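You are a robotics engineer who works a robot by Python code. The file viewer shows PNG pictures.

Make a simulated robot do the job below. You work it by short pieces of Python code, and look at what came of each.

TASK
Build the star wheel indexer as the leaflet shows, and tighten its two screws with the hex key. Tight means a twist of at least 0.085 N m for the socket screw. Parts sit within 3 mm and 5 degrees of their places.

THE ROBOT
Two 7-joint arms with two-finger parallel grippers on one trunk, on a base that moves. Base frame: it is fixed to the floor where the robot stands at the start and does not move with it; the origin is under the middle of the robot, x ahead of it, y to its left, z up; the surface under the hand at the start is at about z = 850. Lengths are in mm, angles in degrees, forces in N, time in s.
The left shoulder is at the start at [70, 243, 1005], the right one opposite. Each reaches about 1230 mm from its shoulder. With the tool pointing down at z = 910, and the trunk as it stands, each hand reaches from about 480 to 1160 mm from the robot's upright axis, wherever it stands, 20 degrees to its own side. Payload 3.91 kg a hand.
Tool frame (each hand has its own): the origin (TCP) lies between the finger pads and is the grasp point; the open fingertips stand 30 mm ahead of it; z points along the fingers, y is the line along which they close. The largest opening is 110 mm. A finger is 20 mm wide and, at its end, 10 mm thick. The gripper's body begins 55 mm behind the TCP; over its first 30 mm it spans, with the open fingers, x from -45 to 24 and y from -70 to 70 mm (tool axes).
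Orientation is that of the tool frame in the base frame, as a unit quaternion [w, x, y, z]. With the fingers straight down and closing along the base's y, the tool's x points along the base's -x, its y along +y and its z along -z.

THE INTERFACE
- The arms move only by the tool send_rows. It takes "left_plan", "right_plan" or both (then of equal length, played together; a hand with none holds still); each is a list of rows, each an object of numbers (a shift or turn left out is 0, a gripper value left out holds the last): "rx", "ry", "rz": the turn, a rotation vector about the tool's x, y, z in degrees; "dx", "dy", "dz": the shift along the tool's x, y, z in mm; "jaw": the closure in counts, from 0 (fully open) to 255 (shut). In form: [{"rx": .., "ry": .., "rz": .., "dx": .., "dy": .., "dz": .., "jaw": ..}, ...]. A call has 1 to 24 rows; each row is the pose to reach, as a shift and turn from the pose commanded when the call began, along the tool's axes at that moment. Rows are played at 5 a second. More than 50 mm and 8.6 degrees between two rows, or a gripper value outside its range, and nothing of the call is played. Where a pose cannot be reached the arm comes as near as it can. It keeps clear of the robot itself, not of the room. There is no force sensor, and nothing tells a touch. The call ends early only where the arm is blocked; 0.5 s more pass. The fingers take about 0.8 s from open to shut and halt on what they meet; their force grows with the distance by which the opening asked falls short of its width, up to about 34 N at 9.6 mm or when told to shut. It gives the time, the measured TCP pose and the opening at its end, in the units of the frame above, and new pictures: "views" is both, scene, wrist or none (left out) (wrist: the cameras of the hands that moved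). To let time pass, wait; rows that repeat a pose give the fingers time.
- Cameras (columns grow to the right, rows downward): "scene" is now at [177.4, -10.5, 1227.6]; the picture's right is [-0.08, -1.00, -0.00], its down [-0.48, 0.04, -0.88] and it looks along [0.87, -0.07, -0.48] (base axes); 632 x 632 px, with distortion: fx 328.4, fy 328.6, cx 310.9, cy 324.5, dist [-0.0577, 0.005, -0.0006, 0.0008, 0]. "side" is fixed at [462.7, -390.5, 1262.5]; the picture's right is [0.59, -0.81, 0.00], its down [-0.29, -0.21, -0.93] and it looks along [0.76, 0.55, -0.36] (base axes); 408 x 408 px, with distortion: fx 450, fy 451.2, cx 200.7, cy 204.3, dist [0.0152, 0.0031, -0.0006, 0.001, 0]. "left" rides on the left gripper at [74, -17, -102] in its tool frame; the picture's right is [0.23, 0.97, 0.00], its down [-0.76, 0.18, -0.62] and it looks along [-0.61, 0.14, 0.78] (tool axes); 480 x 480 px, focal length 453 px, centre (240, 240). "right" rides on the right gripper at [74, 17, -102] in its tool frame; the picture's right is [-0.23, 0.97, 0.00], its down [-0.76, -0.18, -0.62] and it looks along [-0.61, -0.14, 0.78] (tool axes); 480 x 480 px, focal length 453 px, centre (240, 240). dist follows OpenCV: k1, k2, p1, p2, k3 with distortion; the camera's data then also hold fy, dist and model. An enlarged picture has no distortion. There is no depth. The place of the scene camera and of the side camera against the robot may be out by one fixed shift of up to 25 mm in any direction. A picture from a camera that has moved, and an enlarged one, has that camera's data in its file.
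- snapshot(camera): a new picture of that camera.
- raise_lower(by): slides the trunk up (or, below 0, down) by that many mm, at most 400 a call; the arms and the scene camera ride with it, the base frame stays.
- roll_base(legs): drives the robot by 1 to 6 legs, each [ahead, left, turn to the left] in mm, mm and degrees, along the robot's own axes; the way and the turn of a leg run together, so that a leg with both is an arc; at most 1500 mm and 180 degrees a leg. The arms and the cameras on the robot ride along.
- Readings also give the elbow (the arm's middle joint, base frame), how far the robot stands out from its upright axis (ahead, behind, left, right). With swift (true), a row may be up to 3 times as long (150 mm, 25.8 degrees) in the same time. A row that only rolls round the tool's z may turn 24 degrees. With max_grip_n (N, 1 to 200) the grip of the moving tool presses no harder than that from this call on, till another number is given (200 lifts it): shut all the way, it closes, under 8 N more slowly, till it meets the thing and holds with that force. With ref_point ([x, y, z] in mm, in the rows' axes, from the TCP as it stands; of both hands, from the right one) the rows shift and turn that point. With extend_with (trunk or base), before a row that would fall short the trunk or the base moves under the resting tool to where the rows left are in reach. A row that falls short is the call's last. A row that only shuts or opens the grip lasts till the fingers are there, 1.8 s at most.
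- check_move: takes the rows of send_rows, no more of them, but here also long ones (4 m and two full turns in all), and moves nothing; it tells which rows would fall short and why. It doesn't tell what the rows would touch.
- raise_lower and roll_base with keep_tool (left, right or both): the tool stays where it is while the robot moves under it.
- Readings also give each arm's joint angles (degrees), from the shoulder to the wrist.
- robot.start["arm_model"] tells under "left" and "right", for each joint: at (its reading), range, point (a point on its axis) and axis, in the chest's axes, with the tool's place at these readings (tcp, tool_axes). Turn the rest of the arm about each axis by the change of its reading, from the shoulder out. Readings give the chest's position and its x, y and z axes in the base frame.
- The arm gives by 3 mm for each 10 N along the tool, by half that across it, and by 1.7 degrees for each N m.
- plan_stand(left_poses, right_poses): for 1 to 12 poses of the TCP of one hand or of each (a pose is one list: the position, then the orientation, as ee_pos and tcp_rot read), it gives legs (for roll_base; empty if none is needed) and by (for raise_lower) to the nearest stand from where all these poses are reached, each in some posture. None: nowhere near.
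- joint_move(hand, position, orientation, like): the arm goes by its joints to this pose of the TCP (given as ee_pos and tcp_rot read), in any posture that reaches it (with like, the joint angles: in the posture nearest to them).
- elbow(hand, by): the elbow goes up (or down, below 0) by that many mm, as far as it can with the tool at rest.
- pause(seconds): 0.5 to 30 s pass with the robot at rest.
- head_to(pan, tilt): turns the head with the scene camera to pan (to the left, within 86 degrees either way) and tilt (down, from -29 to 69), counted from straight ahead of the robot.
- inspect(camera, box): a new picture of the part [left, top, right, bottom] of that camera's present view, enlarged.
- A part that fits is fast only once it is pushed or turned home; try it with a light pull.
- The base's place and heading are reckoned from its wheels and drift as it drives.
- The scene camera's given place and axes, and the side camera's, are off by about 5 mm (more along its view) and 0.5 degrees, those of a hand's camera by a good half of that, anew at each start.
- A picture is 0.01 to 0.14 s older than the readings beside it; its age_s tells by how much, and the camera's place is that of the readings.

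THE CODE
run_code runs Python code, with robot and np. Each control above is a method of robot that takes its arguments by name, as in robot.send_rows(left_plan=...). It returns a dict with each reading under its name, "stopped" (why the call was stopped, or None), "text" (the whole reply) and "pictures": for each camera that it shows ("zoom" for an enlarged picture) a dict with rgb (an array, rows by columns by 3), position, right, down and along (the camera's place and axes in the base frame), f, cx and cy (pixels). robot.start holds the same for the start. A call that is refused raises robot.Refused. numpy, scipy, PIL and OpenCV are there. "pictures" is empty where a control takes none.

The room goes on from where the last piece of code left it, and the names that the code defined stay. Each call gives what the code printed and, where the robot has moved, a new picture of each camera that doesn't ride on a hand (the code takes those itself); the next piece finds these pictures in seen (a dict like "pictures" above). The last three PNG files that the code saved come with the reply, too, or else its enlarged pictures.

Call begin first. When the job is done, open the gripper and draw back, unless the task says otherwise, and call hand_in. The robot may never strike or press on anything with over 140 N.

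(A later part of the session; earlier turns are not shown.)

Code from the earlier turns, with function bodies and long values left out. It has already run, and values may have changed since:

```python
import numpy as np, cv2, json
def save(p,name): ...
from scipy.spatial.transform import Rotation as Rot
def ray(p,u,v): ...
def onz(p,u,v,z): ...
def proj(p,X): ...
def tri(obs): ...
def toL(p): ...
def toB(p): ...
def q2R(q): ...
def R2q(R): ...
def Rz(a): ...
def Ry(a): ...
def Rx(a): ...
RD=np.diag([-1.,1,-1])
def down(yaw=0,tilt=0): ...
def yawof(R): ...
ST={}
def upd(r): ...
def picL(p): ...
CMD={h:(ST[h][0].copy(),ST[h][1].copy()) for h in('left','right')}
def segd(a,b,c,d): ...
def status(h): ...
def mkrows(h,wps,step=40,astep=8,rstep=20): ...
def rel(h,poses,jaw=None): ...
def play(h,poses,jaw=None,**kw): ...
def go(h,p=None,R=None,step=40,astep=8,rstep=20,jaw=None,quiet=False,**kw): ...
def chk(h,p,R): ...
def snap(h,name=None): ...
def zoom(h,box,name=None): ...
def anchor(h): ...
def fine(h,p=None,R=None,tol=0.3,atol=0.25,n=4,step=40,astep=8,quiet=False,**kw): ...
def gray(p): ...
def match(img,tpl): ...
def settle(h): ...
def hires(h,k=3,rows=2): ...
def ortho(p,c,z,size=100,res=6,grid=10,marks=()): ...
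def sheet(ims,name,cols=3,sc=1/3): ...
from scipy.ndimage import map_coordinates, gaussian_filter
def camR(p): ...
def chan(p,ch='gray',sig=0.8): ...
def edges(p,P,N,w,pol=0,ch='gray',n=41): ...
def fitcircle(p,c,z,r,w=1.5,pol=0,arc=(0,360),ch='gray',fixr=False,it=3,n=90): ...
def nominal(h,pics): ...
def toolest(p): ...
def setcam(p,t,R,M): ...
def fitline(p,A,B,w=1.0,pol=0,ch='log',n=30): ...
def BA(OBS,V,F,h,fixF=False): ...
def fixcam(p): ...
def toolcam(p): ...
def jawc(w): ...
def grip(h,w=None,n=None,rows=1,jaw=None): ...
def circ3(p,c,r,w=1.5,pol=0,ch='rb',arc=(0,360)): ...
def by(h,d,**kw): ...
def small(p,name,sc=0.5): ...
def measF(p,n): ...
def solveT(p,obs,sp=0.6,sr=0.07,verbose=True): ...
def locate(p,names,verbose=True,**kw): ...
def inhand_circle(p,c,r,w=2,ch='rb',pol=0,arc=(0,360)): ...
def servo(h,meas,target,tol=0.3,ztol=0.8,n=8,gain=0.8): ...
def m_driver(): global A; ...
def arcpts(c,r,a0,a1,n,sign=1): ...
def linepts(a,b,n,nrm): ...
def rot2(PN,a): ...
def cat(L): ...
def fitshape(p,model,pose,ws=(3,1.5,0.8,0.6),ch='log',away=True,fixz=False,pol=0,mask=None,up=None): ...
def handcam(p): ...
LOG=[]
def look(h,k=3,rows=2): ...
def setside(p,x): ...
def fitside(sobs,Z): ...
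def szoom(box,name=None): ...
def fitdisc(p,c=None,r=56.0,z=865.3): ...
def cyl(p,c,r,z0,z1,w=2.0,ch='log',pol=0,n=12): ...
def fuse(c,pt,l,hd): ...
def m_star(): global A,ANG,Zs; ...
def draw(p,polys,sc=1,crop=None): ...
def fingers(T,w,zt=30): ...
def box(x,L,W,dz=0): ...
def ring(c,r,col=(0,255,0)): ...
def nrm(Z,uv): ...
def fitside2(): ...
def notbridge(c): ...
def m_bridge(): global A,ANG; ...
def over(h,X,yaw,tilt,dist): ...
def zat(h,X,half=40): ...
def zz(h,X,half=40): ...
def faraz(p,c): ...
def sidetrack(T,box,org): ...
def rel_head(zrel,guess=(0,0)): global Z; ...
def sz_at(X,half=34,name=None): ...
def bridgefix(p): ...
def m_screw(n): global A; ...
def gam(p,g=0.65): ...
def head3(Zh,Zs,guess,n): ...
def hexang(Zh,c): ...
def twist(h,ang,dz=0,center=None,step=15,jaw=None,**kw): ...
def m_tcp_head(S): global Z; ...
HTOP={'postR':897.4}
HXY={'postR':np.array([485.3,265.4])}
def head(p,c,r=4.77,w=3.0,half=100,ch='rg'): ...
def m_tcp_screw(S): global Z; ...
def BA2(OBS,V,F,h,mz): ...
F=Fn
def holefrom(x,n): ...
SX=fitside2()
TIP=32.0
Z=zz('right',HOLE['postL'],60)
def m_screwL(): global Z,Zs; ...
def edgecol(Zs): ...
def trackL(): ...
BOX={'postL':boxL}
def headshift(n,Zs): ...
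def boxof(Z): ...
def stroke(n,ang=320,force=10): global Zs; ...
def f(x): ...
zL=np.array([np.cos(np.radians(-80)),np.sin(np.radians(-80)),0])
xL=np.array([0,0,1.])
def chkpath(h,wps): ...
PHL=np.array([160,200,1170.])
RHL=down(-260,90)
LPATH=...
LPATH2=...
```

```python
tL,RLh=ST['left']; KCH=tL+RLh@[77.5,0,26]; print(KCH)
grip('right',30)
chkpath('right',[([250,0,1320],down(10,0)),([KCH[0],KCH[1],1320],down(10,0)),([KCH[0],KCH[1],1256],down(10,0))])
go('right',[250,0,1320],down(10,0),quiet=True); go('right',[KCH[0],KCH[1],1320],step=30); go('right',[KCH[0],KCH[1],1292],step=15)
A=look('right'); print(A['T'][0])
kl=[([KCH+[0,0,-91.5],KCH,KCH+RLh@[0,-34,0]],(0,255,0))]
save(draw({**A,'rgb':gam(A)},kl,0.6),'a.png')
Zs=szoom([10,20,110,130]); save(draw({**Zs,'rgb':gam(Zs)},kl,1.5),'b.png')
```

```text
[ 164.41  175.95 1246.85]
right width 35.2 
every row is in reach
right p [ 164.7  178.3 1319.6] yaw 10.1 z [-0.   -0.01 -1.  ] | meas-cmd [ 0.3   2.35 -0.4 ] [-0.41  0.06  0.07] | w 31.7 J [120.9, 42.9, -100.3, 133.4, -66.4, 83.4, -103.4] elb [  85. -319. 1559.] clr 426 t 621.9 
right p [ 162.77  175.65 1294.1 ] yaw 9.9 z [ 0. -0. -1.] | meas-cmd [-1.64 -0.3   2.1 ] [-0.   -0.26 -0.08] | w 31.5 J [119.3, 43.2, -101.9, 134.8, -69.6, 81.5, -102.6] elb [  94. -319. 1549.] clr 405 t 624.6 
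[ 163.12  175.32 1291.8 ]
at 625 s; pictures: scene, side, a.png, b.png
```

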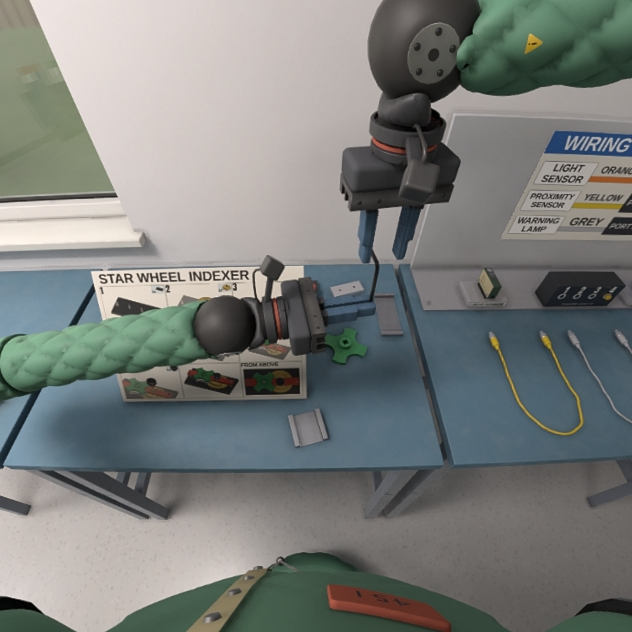

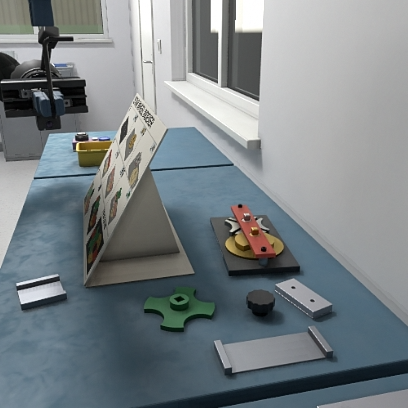

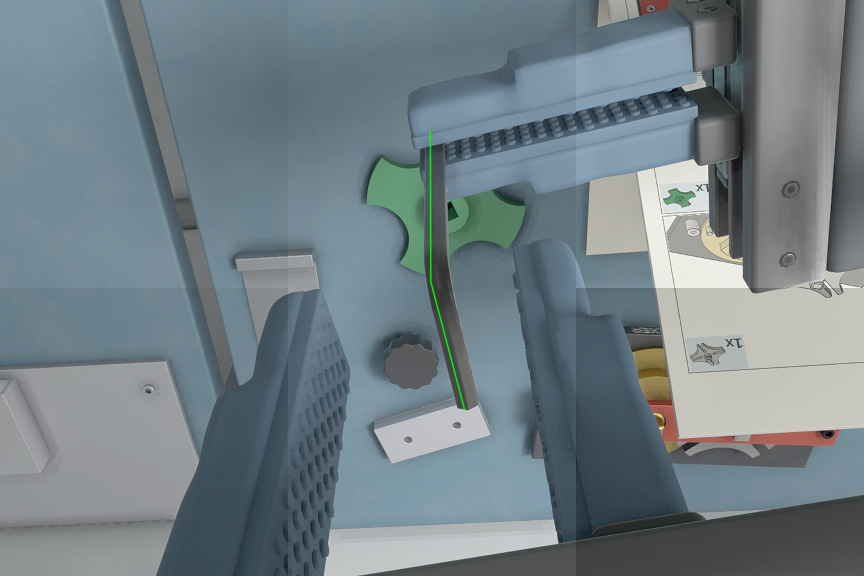

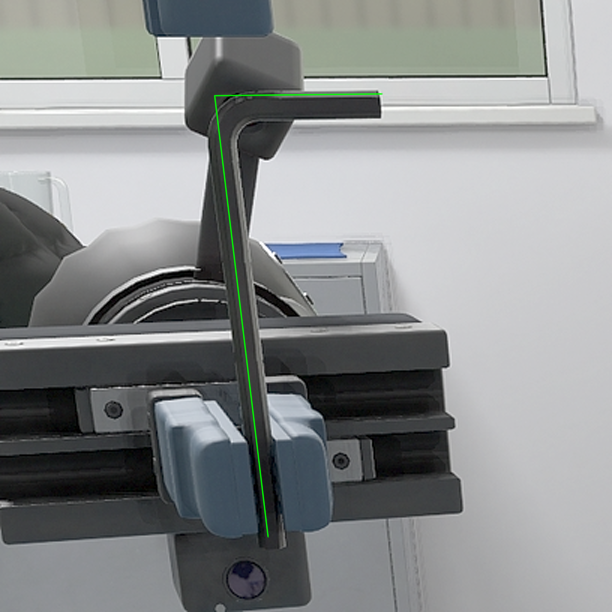

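```python
by('right',[1.8,1.3,-37],step=10); grip('right',13)
def keyview():
    global A,Zs
    A=look('right'); t,R=A['T']; hc=handcam(A)
    s=cyl(hc,[0,0,0],2.7,-62,-38,3.5,ch='log'); print('tcp',t,'key lateral in hand',s)
    Zs=szoom([12,15,80,83]); 
    Zh=zz('right',t+R@[0,0,45],70)
    sheet([gam(Zh),cv2.resize(gam(Zs),None,fx=1.5,fy=1.5,interpolation=cv2.INTER_CUBIC)],'a.png',2,1)
keyview()
```

```text
right p [ 165.85  177.31 1254.9 ] yaw 9.8 z [-0. -0. -1.] | meas-cmd [-0.36  0.05 -0.1 ] [-0.05  0.1  -0.19] | w 31.7 J [116.8, 42.7, -104.1, 135.5, -73.3, 79.6, -101.5] elb [ 102. -315. 1528.] clr 368 t 626.5 
right width 13.9 
tcp [ 165.54  177.11 1254.96] key lateral in hand (array([-0.29, -1.21]), array([-0.23, -0.97]), np.float64(3.47), 1.21)
at 628 s; pictures: scene, side, a.png
```

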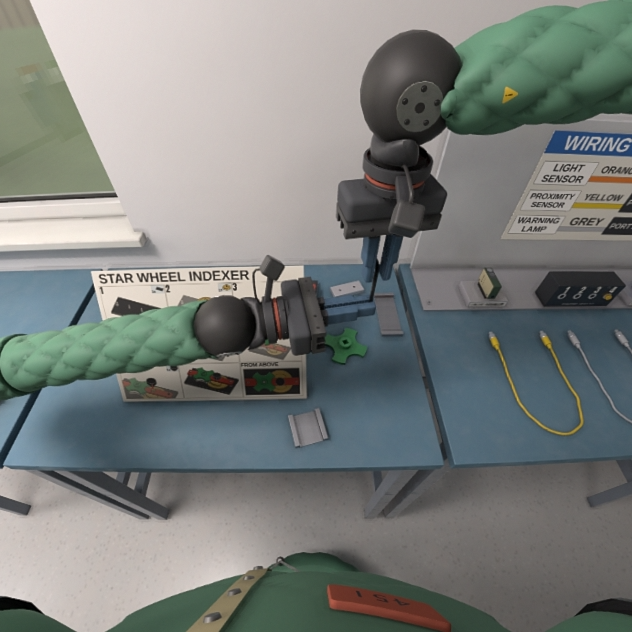

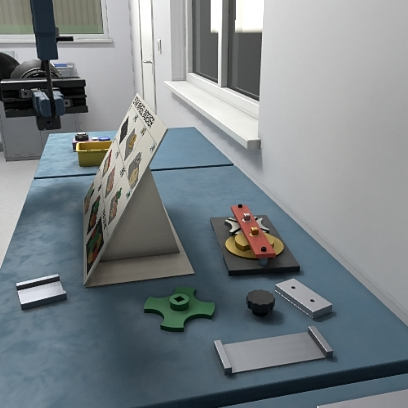

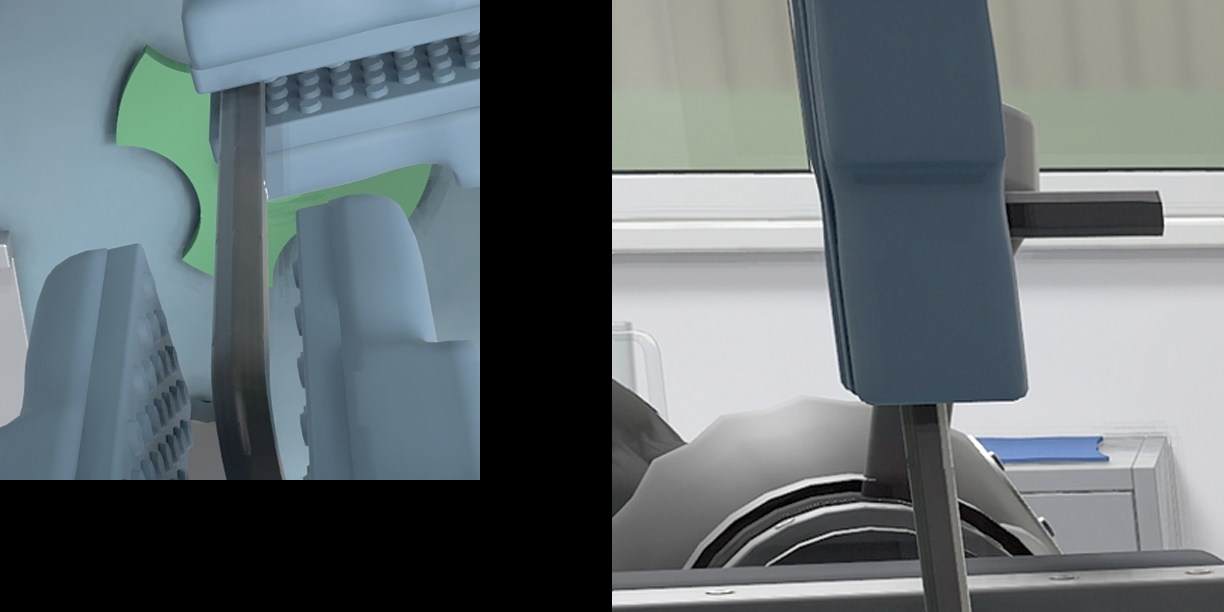

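```python
Zh=LOG[-1]; hc=handcam(Zh)
def onx(p,u,v,x):
    o,d=ray(p,u,v); return o+d*(x-o[0])/d[0]
print(onx(hc,242.5,130,-1.1),onx(hc,241,330,-1.1))
def keylat(Zh,x=0):
    hc=handcam(Zh); out=[]
    for z0,z1 in((-24,-36),(-44,-58),(-68,-84)):
        s=cyl(hc,[x,0],2.75,z0,z1,2.0,ch='log',pol=+1); pt,l=s[0],s[1]; d=np.array([l[1],-l[0]]); k=(x-pt[0])/d[0]; out.append((round(float(pt[1]+k*d[1]),2),float(s[2]),s[3]))
    return out
print(keylat(Zh,-1.1))
R=CMD['right'][1]; by('right',R@RD@np.array([-1.2,-0.2,0])); keyview(); print(keylat(LOG[-1]))
```

```text
[ -1.1    0.31 -71.27] [ -1.1    0.23 -25.01]
[(-0.01, 2.45, 0.06), (0.02, 2.45, 0.18), (-0.59, 3.11, 1.23)]
right p [ 165.66  177.67 1254.7 ] yaw 9.8 z [ 0. -0. -1.] | meas-cmd [ 0.6   0.83 -0.3 ] [-0.1  -0.05 -0.19] | w 13.9 J [116.7, 42.6, -104.0, 135.6, -73.5, 79.6, -101.4] elb [ 106. -316. 1528.] clr 368 t 628.7 
tcp [ 165.57  177.07 1254.96] key lateral in hand (array([-0.28, -1.18]), array([-0.23, -0.97]), np.float64(3.48), 1.21)
[(-0.26, 2.49, 0.06), (-0.22, 2.49, 0.16), (-0.84, 3.16, 0.52)]
at 629 s; pictures: scene, side, a.png
```

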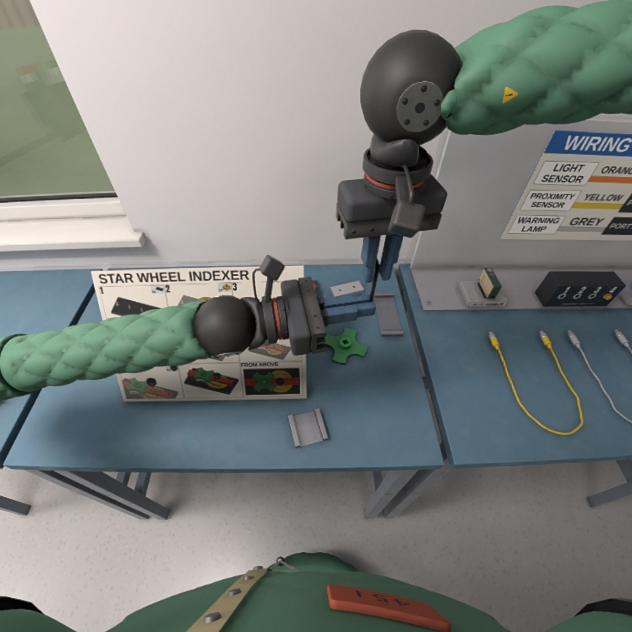

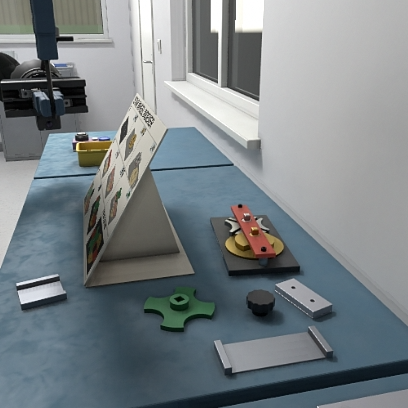

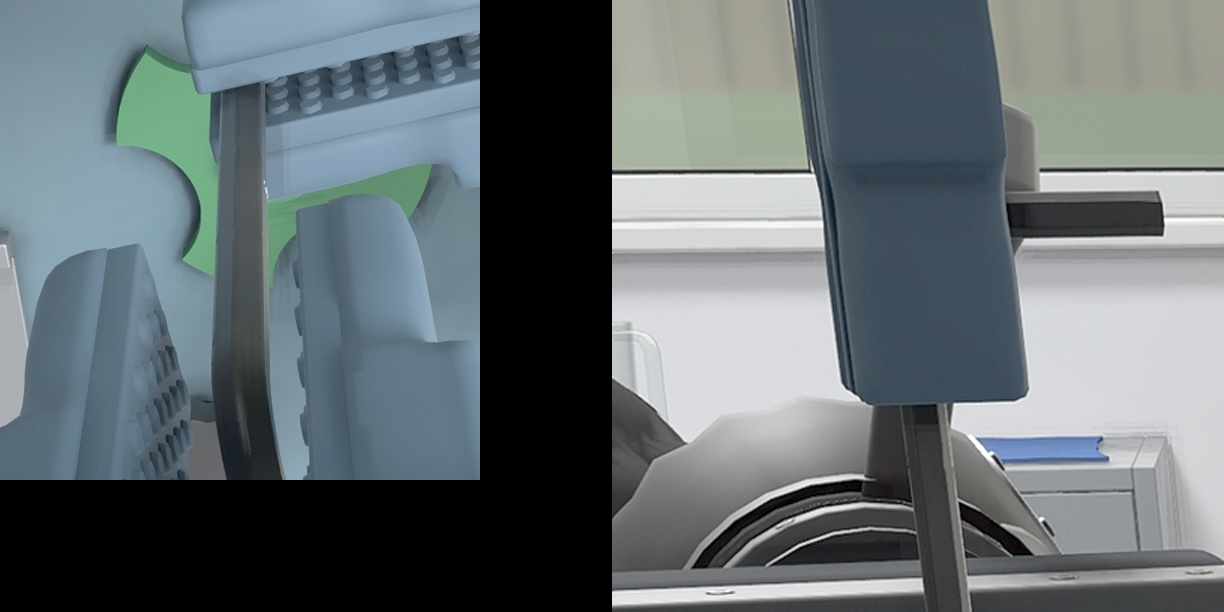

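```python
Tf=gray(Zs)[215:268,140:290].copy()
for i in range(5):
    by('right',CMD['right'][1]@RD@np.array([-0.5,0,0]),quiet=True); settle('right')
    d=sidetrack(Tf,[12,15,80,83],(140,215)); print(d,'mm %.2f'%(d[0]/5.45))
    if d[0]/5.45<-0.6: break
keyview(); print(keylat(LOG[-1],-1.15-d[0]/5.45))
```

```text
[-3.31  1.82  0.99] mm -0.61
tcp [ 164.09  175.57 1255.3 ] key lateral in hand (array([-0.13, -0.57]), array([-0.23, -0.97]), np.float64(3.8), 1.51)
[(0.86, 2.46, 0.06), (0.91, 2.46, 1.06), (0.27, 3.15, 0.96)]
at 631 s; pictures: scene, side, a.png
```

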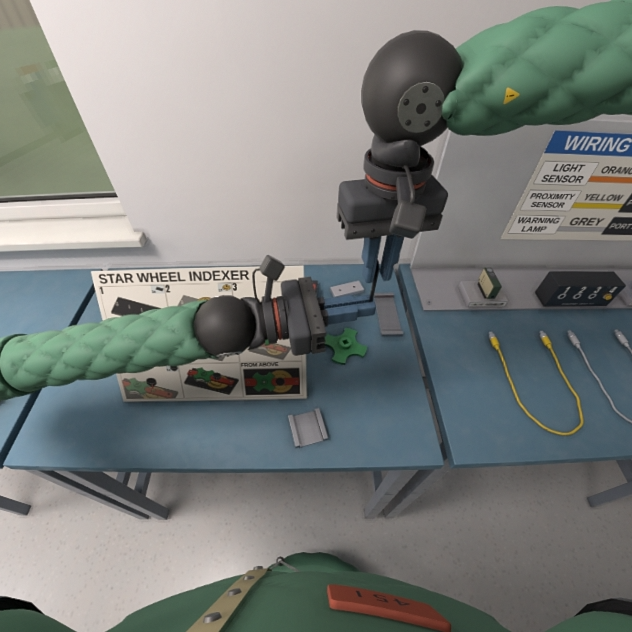

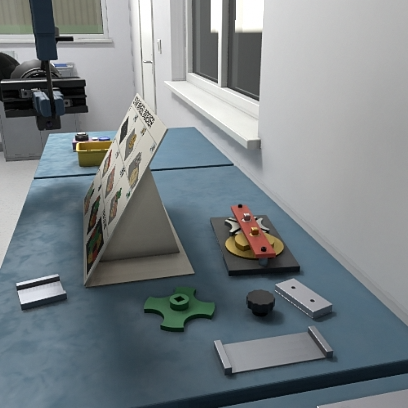

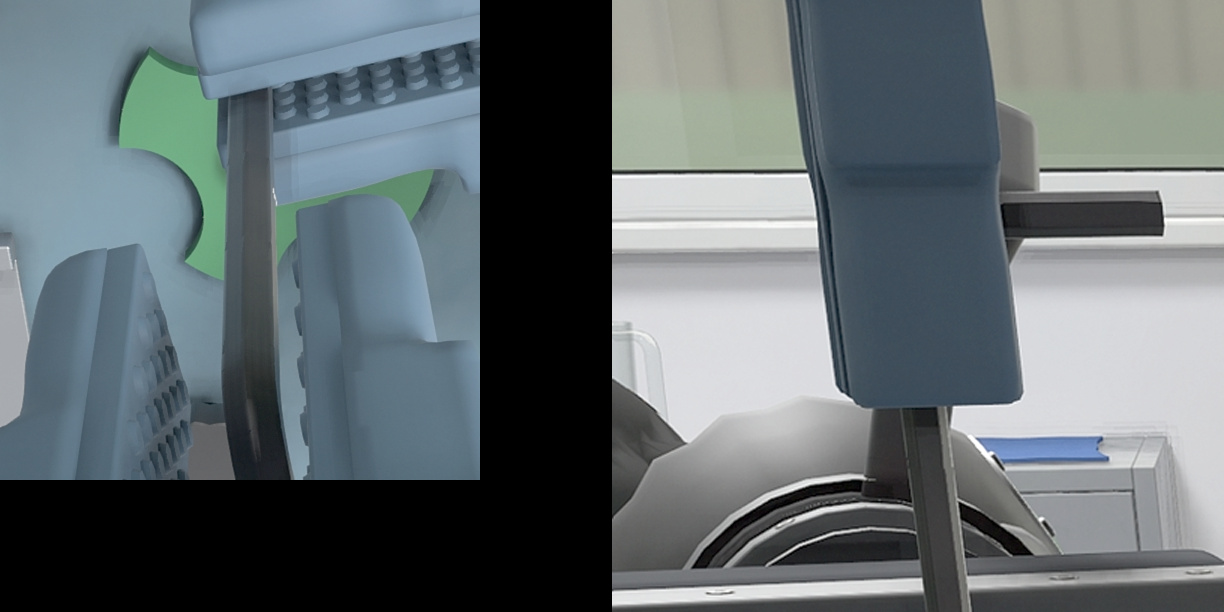

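```python
for i in range(6):
    settle('right'); d=sidetrack(Tf,[12,15,80,83],(140,215)); ex=-1.15-d[0]/5.45
    t,R=ST['right']; ey=keylat(zz('right',t+R@[0,0,45],70),ex)[0][0]; print('key in hand x %.2f y %.2f'%(ex,ey))
    if abs(ex)<0.45 and abs(ey)<0.45: break
    by('right',CMD['right'][1]@RD@np.array([ex*.7,ey*.7,0]),quiet=True)
grip('right',7,n=200); grip('right',0,rows=4); keyview(); print(keylat(LOG[-1]))
HAND={'right':(CMD['right'][0].copy(),CMD['right'][1].copy(),A['T'][0].copy()),'left':(CMD['left'][0].copy(),CMD['left'][1].copy(),ST['left'][0].copy())}; HANDPIC=(LOG[-1],Zs)
```

```text
key in hand x -0.46 y 0.84
key in hand x 0.03 y -0.37
right width 7.8 
right width 4.1 
tcp [ 163.4   177.87 1255.53] key lateral in hand (array([-0.39, -1.63]), array([-0.23, -0.97]), np.float64(2.98), 1.96)
[(-1.45, 2.34, 0.81), (-0.67, 2.16, 0.61), (-1.11, 3.11, 1.29)]
at 635 s; pictures: scene, side, a.png
```

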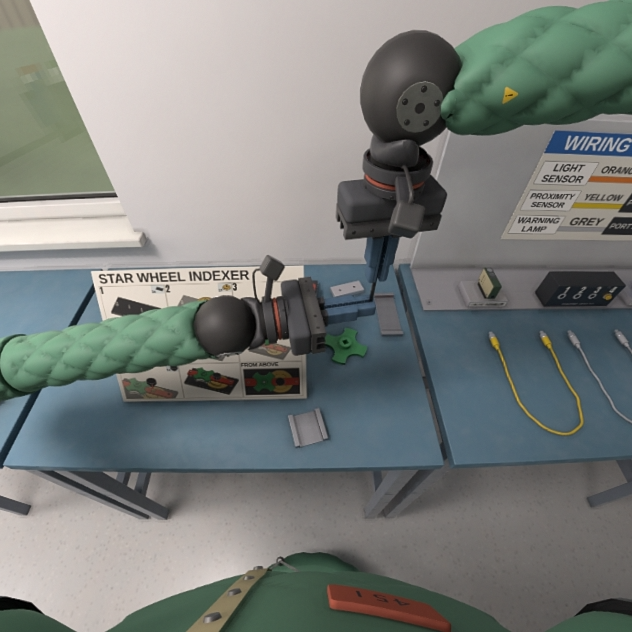

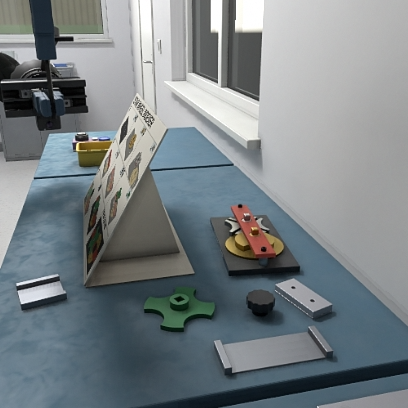

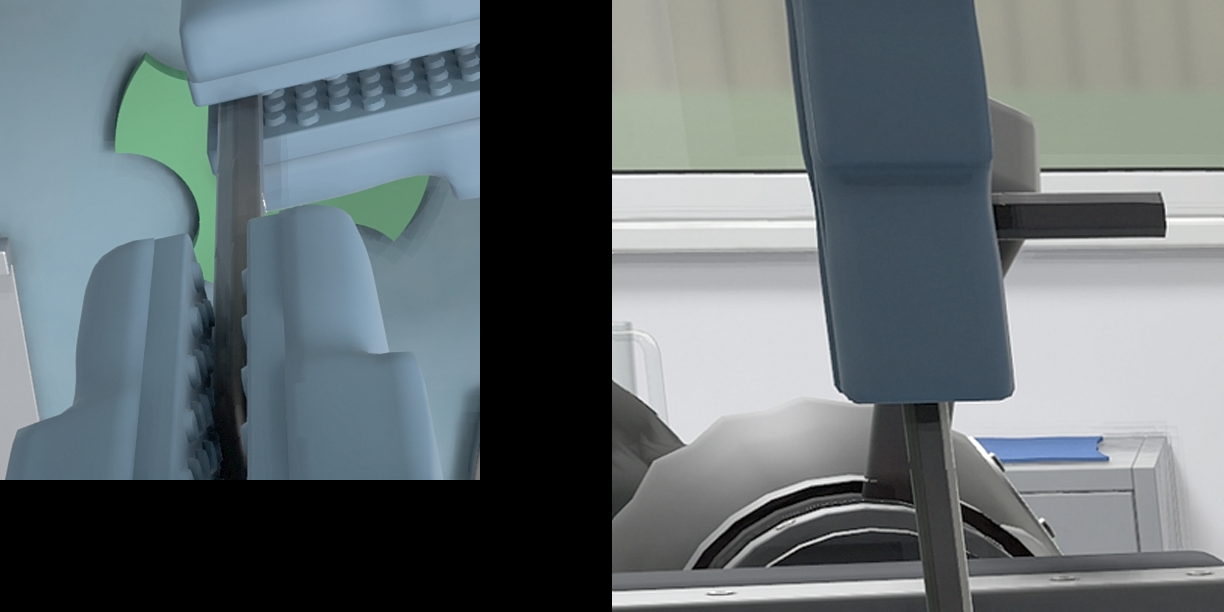

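```python
grip('left',30,rows=3); by('left',-60*RHL[:,2],step=20)
go('right',[200,60,1270],quiet=True); go('right',[300,-60,1230],down(-13.4,0),quiet=True)
KZ=[]
for y in(-13.4,-103.4,-193.4):
    go('right',None,down(y,0),quiet=True); settle('right'); Zq=sz_at([300,-60,1165],half=62); Zq['tool']=ST['right']; KZ.append(Zq)
status('right')
sheet([gam(q)[:,100:310] for q in KZ],'a.png',3,2)
```

```text
left width 30.4 
left p [ 149.68  258.06 1172.1 ] yaw 100.1 z [ 0.18 -0.98  0.01] | meas-cmd [ 0.1  -1.02  2.1 ] [-0.24 -0.43  0.11] | w 30.4 J [52.8, 55.4, -76.3, 141.0, 31.0, -5.0, -148.4] elb [  10.  937. 1152.] clr 193 t 637.5 
right p [ 300.22  -59.24 1231.  ] yaw 166.8 z [-0.  0. -1.] | meas-cmd [0.22 0.76 1.  ] [0.08 0.14 0.23] | w 4.1 J [122.2, 62.4, -119.2, 121.3, -78.0, 82.4, 66.9] elb [ -35. -436. 1483.] clr 456 t 646.3
at 646 s; pictures: scene, side, a.png
```

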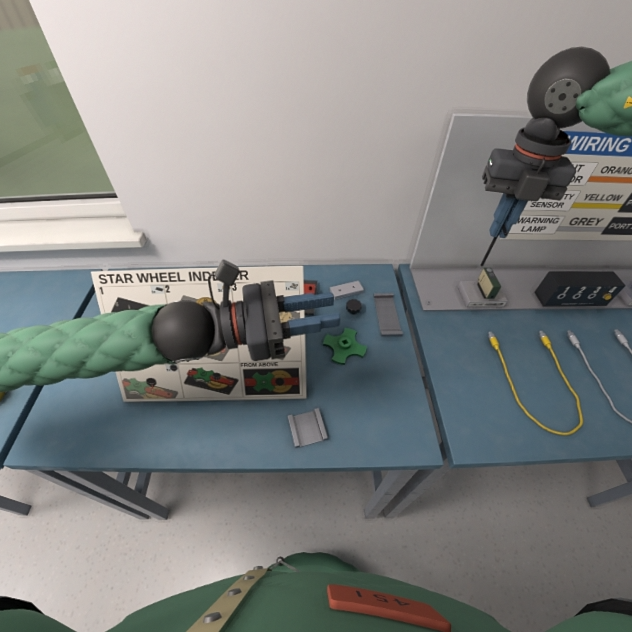

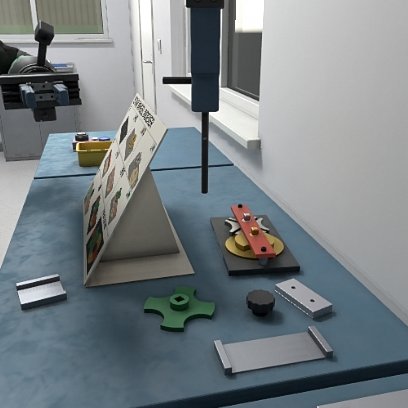

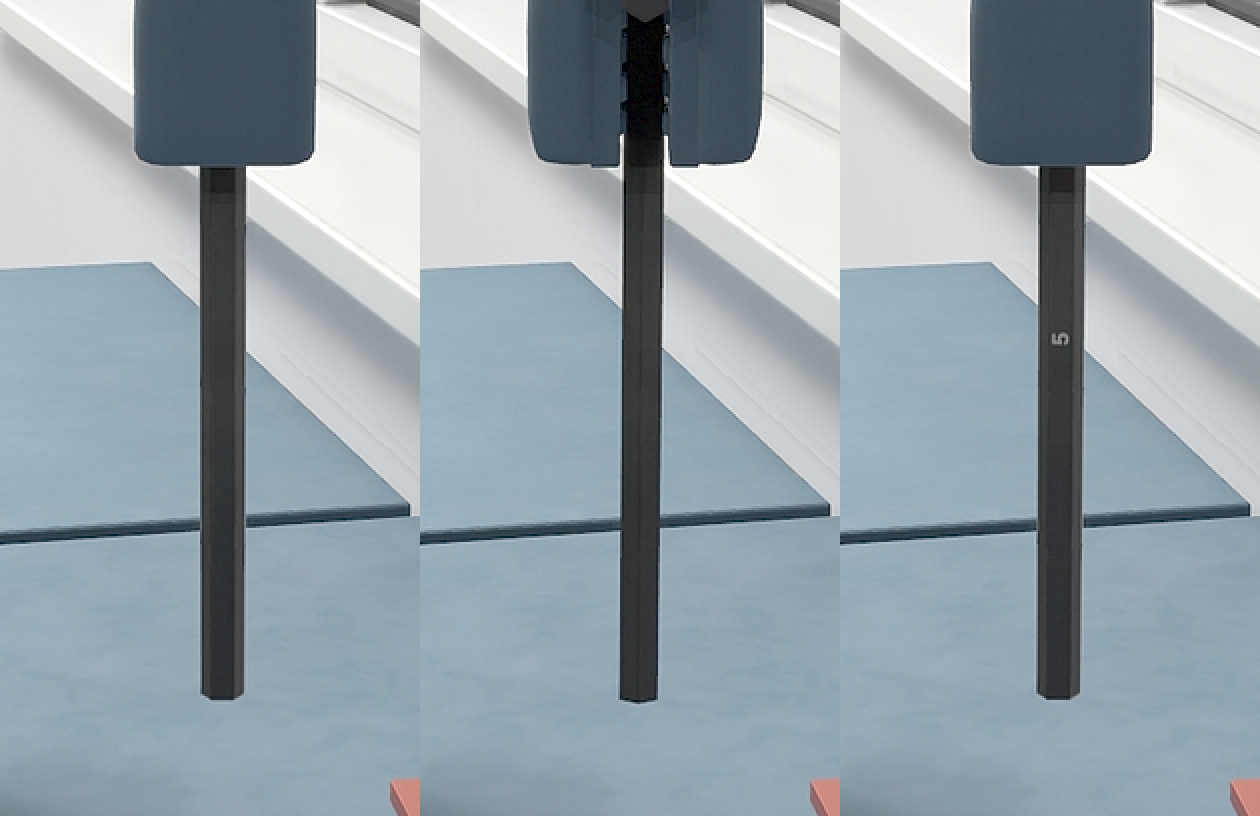

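```python
def onaxis(p,u,v,xy):
    o,d=ray(p,u,v); k=((np.array(xy)-o[:2])@d[:2])/(d[:2]@d[:2]); return (o+k*d)[2]
Zq=KZ[0]; t=Zq['tool'][0]; dxy=(t[:2]-Zq['position'][:2]); dxy/=np.linalg.norm(dxy)
zt=onaxis(Zq,211,349.7,t[:2]-2.5*dxy); zf=onaxis(Zq,212,82.7,t[:2]-10*dxy); print('tip below fingertips',zf-zt,'tcp-fingertip',t[2]-zf)
KLEN=TIP+zf-zt
HXY['postR']=F['postR'][:2].copy()
go('right',[440,100,1120],down(10,0),quiet=True)
go('right',[*HXY['postR'],1060],quiet=True); go('right',[*HXY['postR'],HTOP['postR']+KLEN+20],step=15)
def hexfit(Zh,c):
    """corner direction of the socket (mod 60) by matching a dark hexagon"""
    g=chan(Zh,'log',1.0); best=[]
    for a0 in np.arange(0,60,0.5):
        sc=0
        for k in range(6):
            n=np.array([np.cos(np.radians(a0+30+60*k)),np.sin(np.radians(a0+30+60*k)),0]); tt=np.array([-n[1],n[0],0]); s=np.linspace(-1.25,1.25,9)[:,None]
            I=lambda r:map_coordinates(g,(proj(Zh,np.array(c)+n*r+tt*s-[0,0,0.6])-0.5)[:,::-1].T,order=1)
            sc+=np.mean(I(2.85)-I(2.35))
        best.append(sc)
    return float(np.argmax(best)*0.5),float(max(best)-min(best))
def hexpoly(c,a,r=2.95,col=(0,255,0)):
    return (np.array(c)+r*np.stack([np.cos(np.radians(a+60*np.arange(7))),np.sin(np.radians(a+60*np.arange(7))),np.zeros(7)],1),col)
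def socket(n):
    S=np.r_[HXY[n],HTOP[n]]; settle('right'); Z=zz('right',S,40); c,e=head(Z,S); a=hexfit(Z,c); print('head',c,e,'hex',a,hexang(Z,c))
    im=ortho({**Z,'rgb':gam(Z,0.5)},c,c[2]-0.5,14,34,0); P=hexpoly([0,0,0],a[0])[0]
    cv2.polylines(im,[np.round((np.c_[237.5-P[:,1]*34,237.5-P[:,0]*34])*16).astype(np.int32)],False,(0,255,0),1,cv2.LINE_AA,4)
    sheet([gam(Z,0.55),im],'a.png',2,1); return a[0]
HA=socket('postR'); Zs=sz_at([*HXY['postR'],905],name='b.png')
```

```text
tip below fingertips 68.99230004079641 tcp-fingertip 32.456898262799314
right p [ 395.92   62.28 1108.6 ] yaw 57.5 z [-0.03  0.02 -1.  ] | meas-cmd [ -89.11 -201.86   92.57] [ 1.86  1.03 47.48] | w 4.1 J [127.6, 30.2, -147.4, 109.0, -62.0, 49.4, 173.0] elb [ 120. -231. 1616.] clr 304 t 652.7 
head [484.54 266.02 895.04] 0.054 hex (33.0, 14.73858642578125) (np.float64(26.05985649140492), np.float64(12.706260252234284))
at 653 s; pictures: scene, side, a.png, b.png
```

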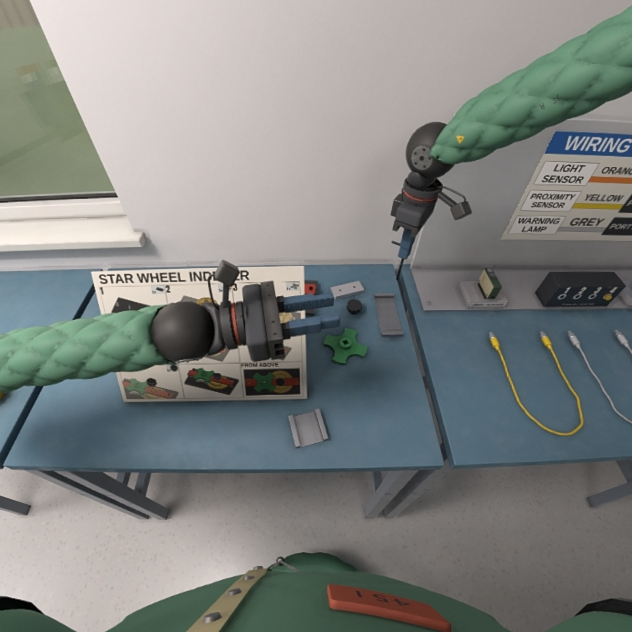

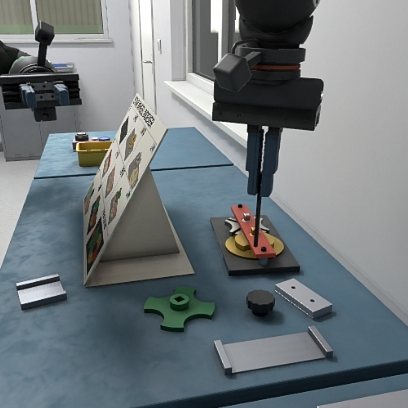

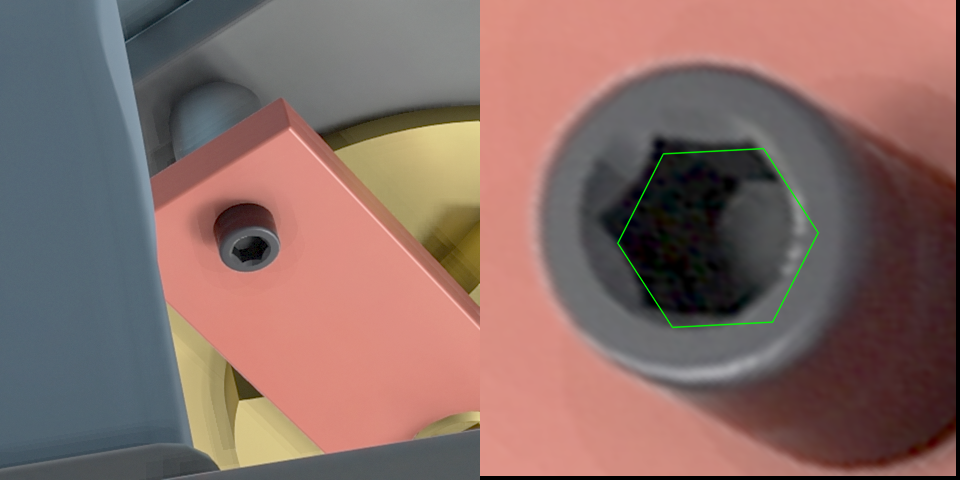

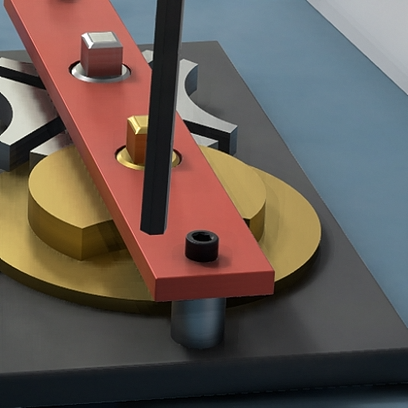

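```python
def play(h,poses,jaw=None,**kw):
    for i in range(0,len(poses),20):
        ch=poses[i:i+20]
        r=upd(robot.send_rows(**{h+'_plan':rel(h,ch,jaw)},**kw))
        e=np.linalg.norm(ST[h][0]-ch[-1][0]); a=np.linalg.norm(Rot.from_matrix(ST[h][1]@ch[-1][1].T).as_rotvec(degrees=True))
        if r['stopped'] or 'short' in r['text'] or e>12 or a>4:
            print('STOPPED',e,a,r['text'][:400]); anchor(h); raise RuntimeError('stopped')
        CMD[h]=(ch[-1][0].copy(),ch[-1][1].copy())
    return r
r=upd(robot.send_rows(right_plan=[{'rz':-20}])); print(r['text'][:300]); settle('right'); anchor('right'); status('right')
```

```text
t: 654.0
left_ee_pos: [863.1, 141.1, 1173.0]
left_tcp_rot: [0.616, 0.344, -0.616, 0.35]
left_width: 30.4
left_joint angles: [52.7, 55.4, -76.1, 141.2, 30.9, -5.3, -148.4]
left_elbow: [1206.1, 741.5, 1148.4]
right_ee_pos: [917.0, -168.9, 1106.7]
right_tcp_rot: [0.0, -0.301, 0.954, 0.007]
right_width:
right p [ 394.72   62.29 1105.7 ] yaw 76.8 z [-0.01  0.01 -1.  ] | meas-cmd [0. 0. 0.] [0. 0. 0.] | w 4.1 J [121.5, 36.7, -137.2, 109.4, -71.8, 57.8, 159.5] elb [ 121. -280. 1558.] clr 299 t 654.5
at 654 s; pictures: scene, side
```

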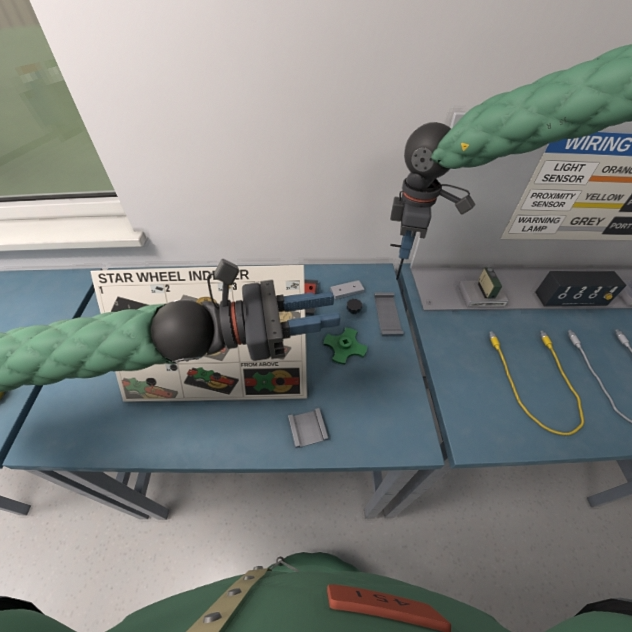

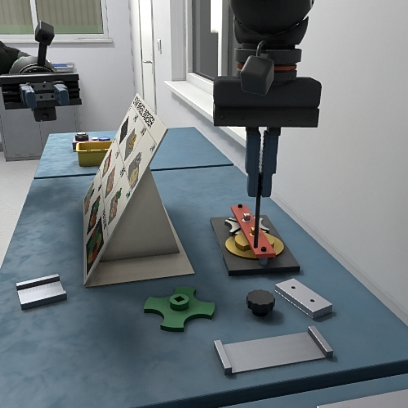

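```python
for y in(180,270,370): go('right',None,down(y,0),quiet=True)
settle('right'); anchor('right'); go('right',None,down(10,0))
go('right',[480,180,1080],quiet=True)
go('right',[*HXY['postR'],1060],quiet=True); go('right',[*HXY['postR'],HTOP['postR']+KLEN+20],step=15)
HA=socket('postR'); Zs=sz_at([*HXY['postR'],905],name='b.png')
```

```text
right p [ 394.61   62.86 1105.  ] yaw 9.8 z [ 0. -0. -1.] | meas-cmd [-0.34  0.23 -0.8 ] [-0.1  -0.05 -0.19] | w 4.1 J [104.1, 45.8, -113.4, 109.7, -85.5, 74.2, -129.0] elb [ 115. -337. 1433.] clr 296 t 661.6 
right p [ 487.79  263.46 1017.5 ] yaw 9.8 z [ 0. -0. -1.] | meas-cmd [ 2.75 -0.69  1.47] [-0.1  -0.05 -0.19] | w 4.1 J [95.0, 22.0, -111.7, 88.7, -85.2, 70.1, -125.3] elb [ 239. -148. 1381.] clr 201 t 665.9 
head [485.09 264.1  895.04] 0.049 hex (28.0, 89.48579406738281) (np.float64(28.862568475066386), np.float64(19.789410441336248))
at 666 s; pictures: scene, side, a.png, b.png
```

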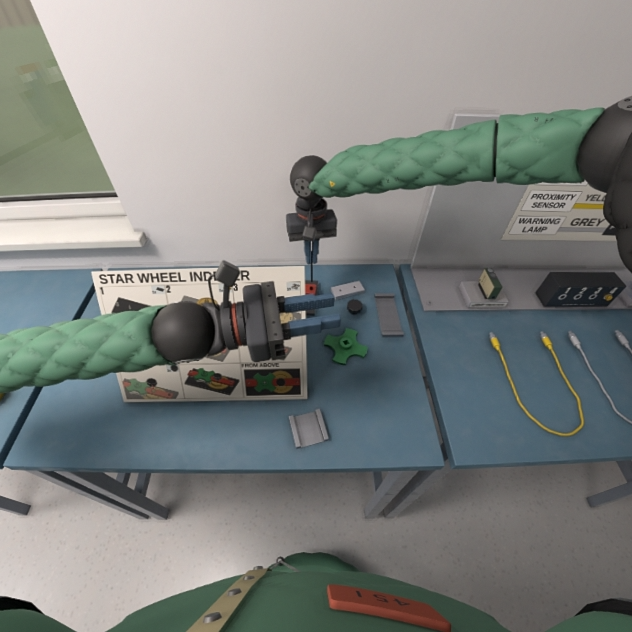

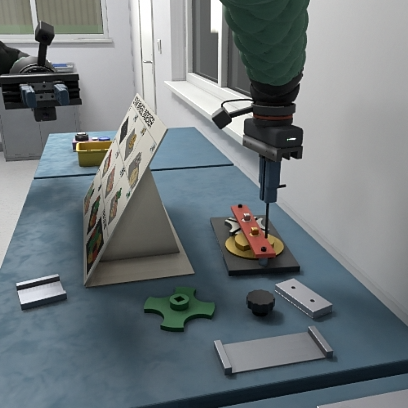

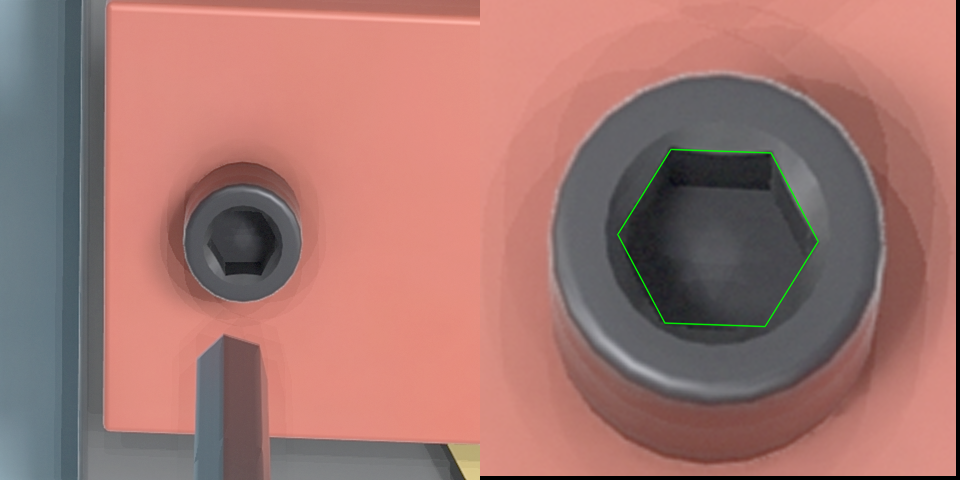

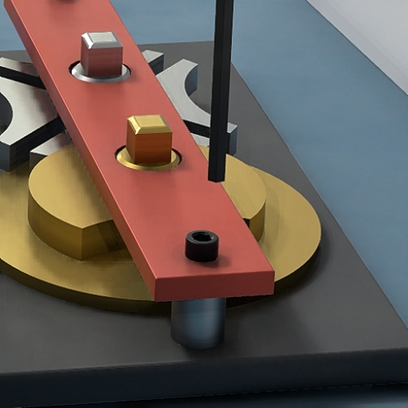

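```python
BOX['postR']=None
def boxat(X):
    p=setside(picL(seen['side']),SX); u,v=proj(p,X); return [int(u)-34,int(v)-34,int(u)+34,int(v)+34]
KBOX={n:boxat([*HXY[n],905]) for n in HXY}
def m_key(n,verbose=True):
    global Z,Zs
    S=np.r_[HXY[n],HTOP[n]]; settle('right'); Z=zz('right',S+[0,0,3],40); Zs=szoom(KBOX[n]); t,R=Z['T']; k=t+R@[0,-0.3,KLEN]
    zk=max(k[2],S[2]); rows=[];rhs=[];info=[]
    for p,z0,z1 in((Z,zk+9,zk+22),(Zs,zk+5,zk+13)):
        h=cyl(p,S,4.8,S[2]-3.5,S[2]-0.8,2.0,ch='rg',pol=+1); h=cyl(p,h[0],4.8,S[2]-3.5,S[2]-0.8,0.8,ch='rg',pol=+1)
        g=k[:2]+(h[0]-S[:2]); s=cyl(p,g,2.65,z0,z1,2.0,ch='log',pol=+1); s=cyl(p,s[0],2.65,z0,z1,0.8,ch='log',pol=+1)
        rows.append(h[1]); rhs.append((s[0]-h[0])@h[1]); info.append((float(h[2]),h[3],float(s[2]),s[3]))
    d=np.linalg.solve(np.array(rows),np.array(rhs))
    if verbose: print('   lateral',np.array(rhs),info,'by reading',k-S,'yaw %.1f'%yawof(R))
    return np.r_[d,k[2]-S[2]]
def keypic(name='a.png'):
    sheet([gam(Z,0.6),cv2.resize(gam(Zs)[160:280,145:265],None,fx=4,fy=4,interpolation=cv2.INTER_CUBIC)],name,2,1)
go('right',None,down(28.2,0),quiet=True)
servo('right',lambda:m_key('postR'),[0,0,6],tol=0.8,ztol=1.5,n=3)
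servo('right',lambda:m_key('postR'),[0,0,1.8],tol=0.35,ztol=0.8,n=8)
keypic()
```

```text
lateral [2.33 3.27] [(4.93, 0.03, 2.41, 0.15), (4.15, 0.23, 3.07, 0.62)] by reading [ 2.23 -1.7  21.26] yaw 27.9
0 at [ 2.88 -1.63 21.26] err [ -2.88   1.63 -15.26] cmd [ 485.03  264.15 1016.03]
   lateral [-0.44 -1.23] [(4.82, 0.24, 2.46, 0.13), (4.17, 0.21, 2.71, 0.09)] by reading [-1.25  0.6   6.22] yaw 27.7
1 at [-1.26  0.16  6.22] err [ 1.26 -0.16 -0.22] cmd [ 482.16  265.77 1000.77]
   lateral [-0.27 -0.11] [(4.67, 0.21, 2.46, 0.06), (4.16, 0.2, 2.71, 0.09)] by reading [0.73 0.04 5.71] yaw 27.8
2 at [-0.01  0.28  5.71] err [ 0.01 -0.28  0.29] cmd [ 483.16  265.65 1000.77]
   lateral [-0.13 -0.1 ] [(4.76, 0.3, 2.46, 0.07), (4.17, 0.22, 2.69, 0.1)] by reading [0.73 0.04 5.71] yaw 27.8
0 at [-0.06  0.12  5.71] err [ 0.06 -0.12 -3.91] cmd [ 483.16  265.65 1000.77]
   lateral [ 0.07 -0.36] [(4.91, 0.22, 2.47, 0.57), (4.15, 0.21, 2.69, 0.11)] by reading [-0.1   0.27  0.97] yaw 27.8
1 at [-0.47 -0.19  0.97] err [0.47 0.19 0.83] cmd [483.22 265.52 996.86]
   lateral [0.19 0.13] [(4.99, 0.02, 2.45, 0.09), (4.15, 0.22, 2.71, 0.08)] by reading [-0.83  0.39  2.8 ] yaw 27.8
2 at [ 0.06 -0.18  2.8 ] err [-0.06  0.18 -1.  ] cmd [483.59 265.67 997.52]
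   lateral [0.22 0.28] [(4.94, 0.16, 2.44, 0.09), (4.16, 0.24, 2.7, 0.14)] by reading [ 0.13 -0.71  3.12] yaw 27.8
3 at [ 0.23 -0.18  3.12] err [-0.23  0.18 -1.32] cmd [483.54 265.82 996.72]
   lateral [ 0.03 -0.45] [(4.97, 0.02, 2.45, 0.51), (4.17, 0.22, 2.67, 0.13)] by reading [-1.11  0.1   0.78] yaw 27.8
4 at [-0.55 -0.16  0.78] err [0.55 0.16 1.02] cmd [483.36 265.96 995.66]
   lateral [-0.28 -0.25] [(4.96, 0.01, 2.46, 0.29), (4.15, 0.21, 2.7, 0.1)] by reading [-0.3  -0.28  1.26] yaw 27.8
5 at [-0.17  0.25  1.26] err [ 0.17 -0.25  0.54] cmd [483.8  266.09 996.47]
at 676 s; pictures: scene, side, a.png
```

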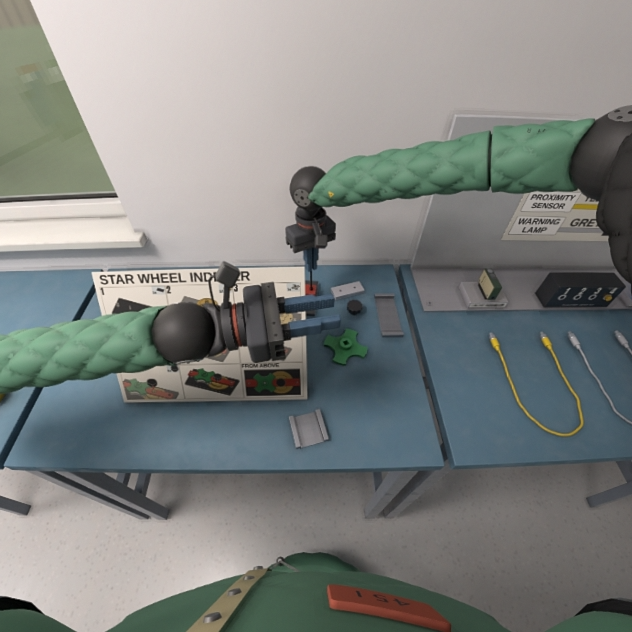

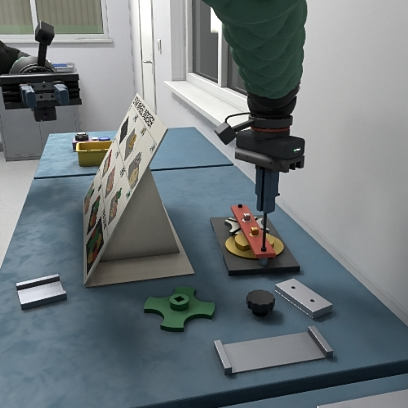

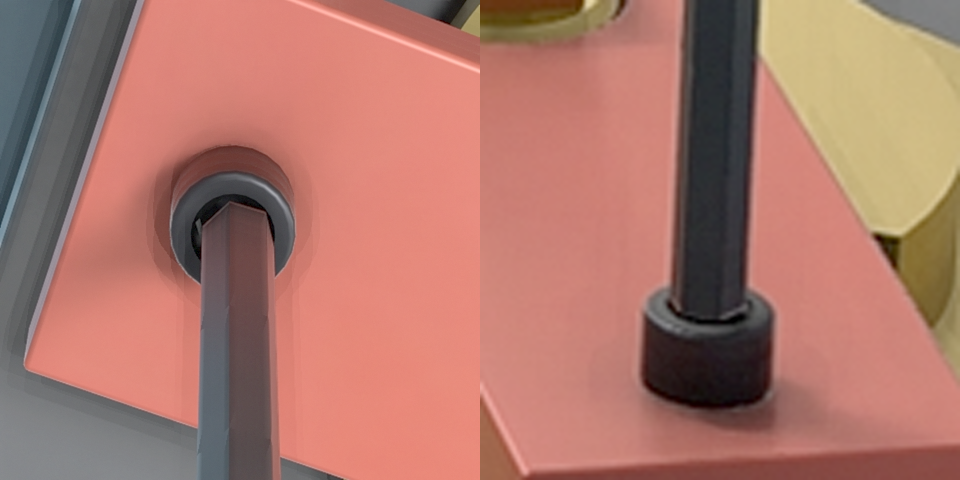

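```python
for i in range(6):
    by('right',[0,0,-1],quiet=True); c=m_key('postR'); print(c,'cmd depth %.2f'%(CMD['right'][0][2]-KLEN-HTOP['postR']))
    if c[2]-(CMD['right'][0][2]-KLEN-HTOP['postR'])>2.3: break
keypic()
```

```text
lateral [-0.91 -0.41] [(4.97, 0.03, 2.46, 0.27), (4.17, 0.26, 2.7, 0.13)] by reading [-0.59  1.57  0.96] yaw 27.8
[-0.08  0.92  0.96] cmd depth -0.56
   lateral [-0.33 -0.15] [(4.97, 0.04, 2.45, 0.44), (4.15, 0.22, 2.68, 0.12)] by reading [-0.5   0.66  0.21] yaw 27.8
[-0.03  0.34  0.21] cmd depth -1.56
   lateral [-0.12 -0.04] [(5.01, 0.08, 2.45, 0.48), (4.17, 0.2, 2.68, 0.11)] by reading [-1.18 -0.04 -1.53] yaw 27.8
[ 0.    0.12 -1.53] cmd depth -2.56
   lateral [-0.1  -0.03] [(4.95, 0.12, 2.46, 0.57), (4.16, 0.25, 2.69, 0.14)] by reading [-0.2   0.1  -2.05] yaw 27.7
[ 0.01  0.11 -2.05] cmd depth -3.56
   lateral [-0.04  0.03] [(4.93, 0.18, 2.46, 0.54), (4.16, 0.25, 2.7, 0.13)] by reading [ 0.    0.81 -1.85] yaw 27.7
[ 0.05  0.05 -1.85] cmd depth -4.56
at 680 s; pictures: scene, side, a.png
```

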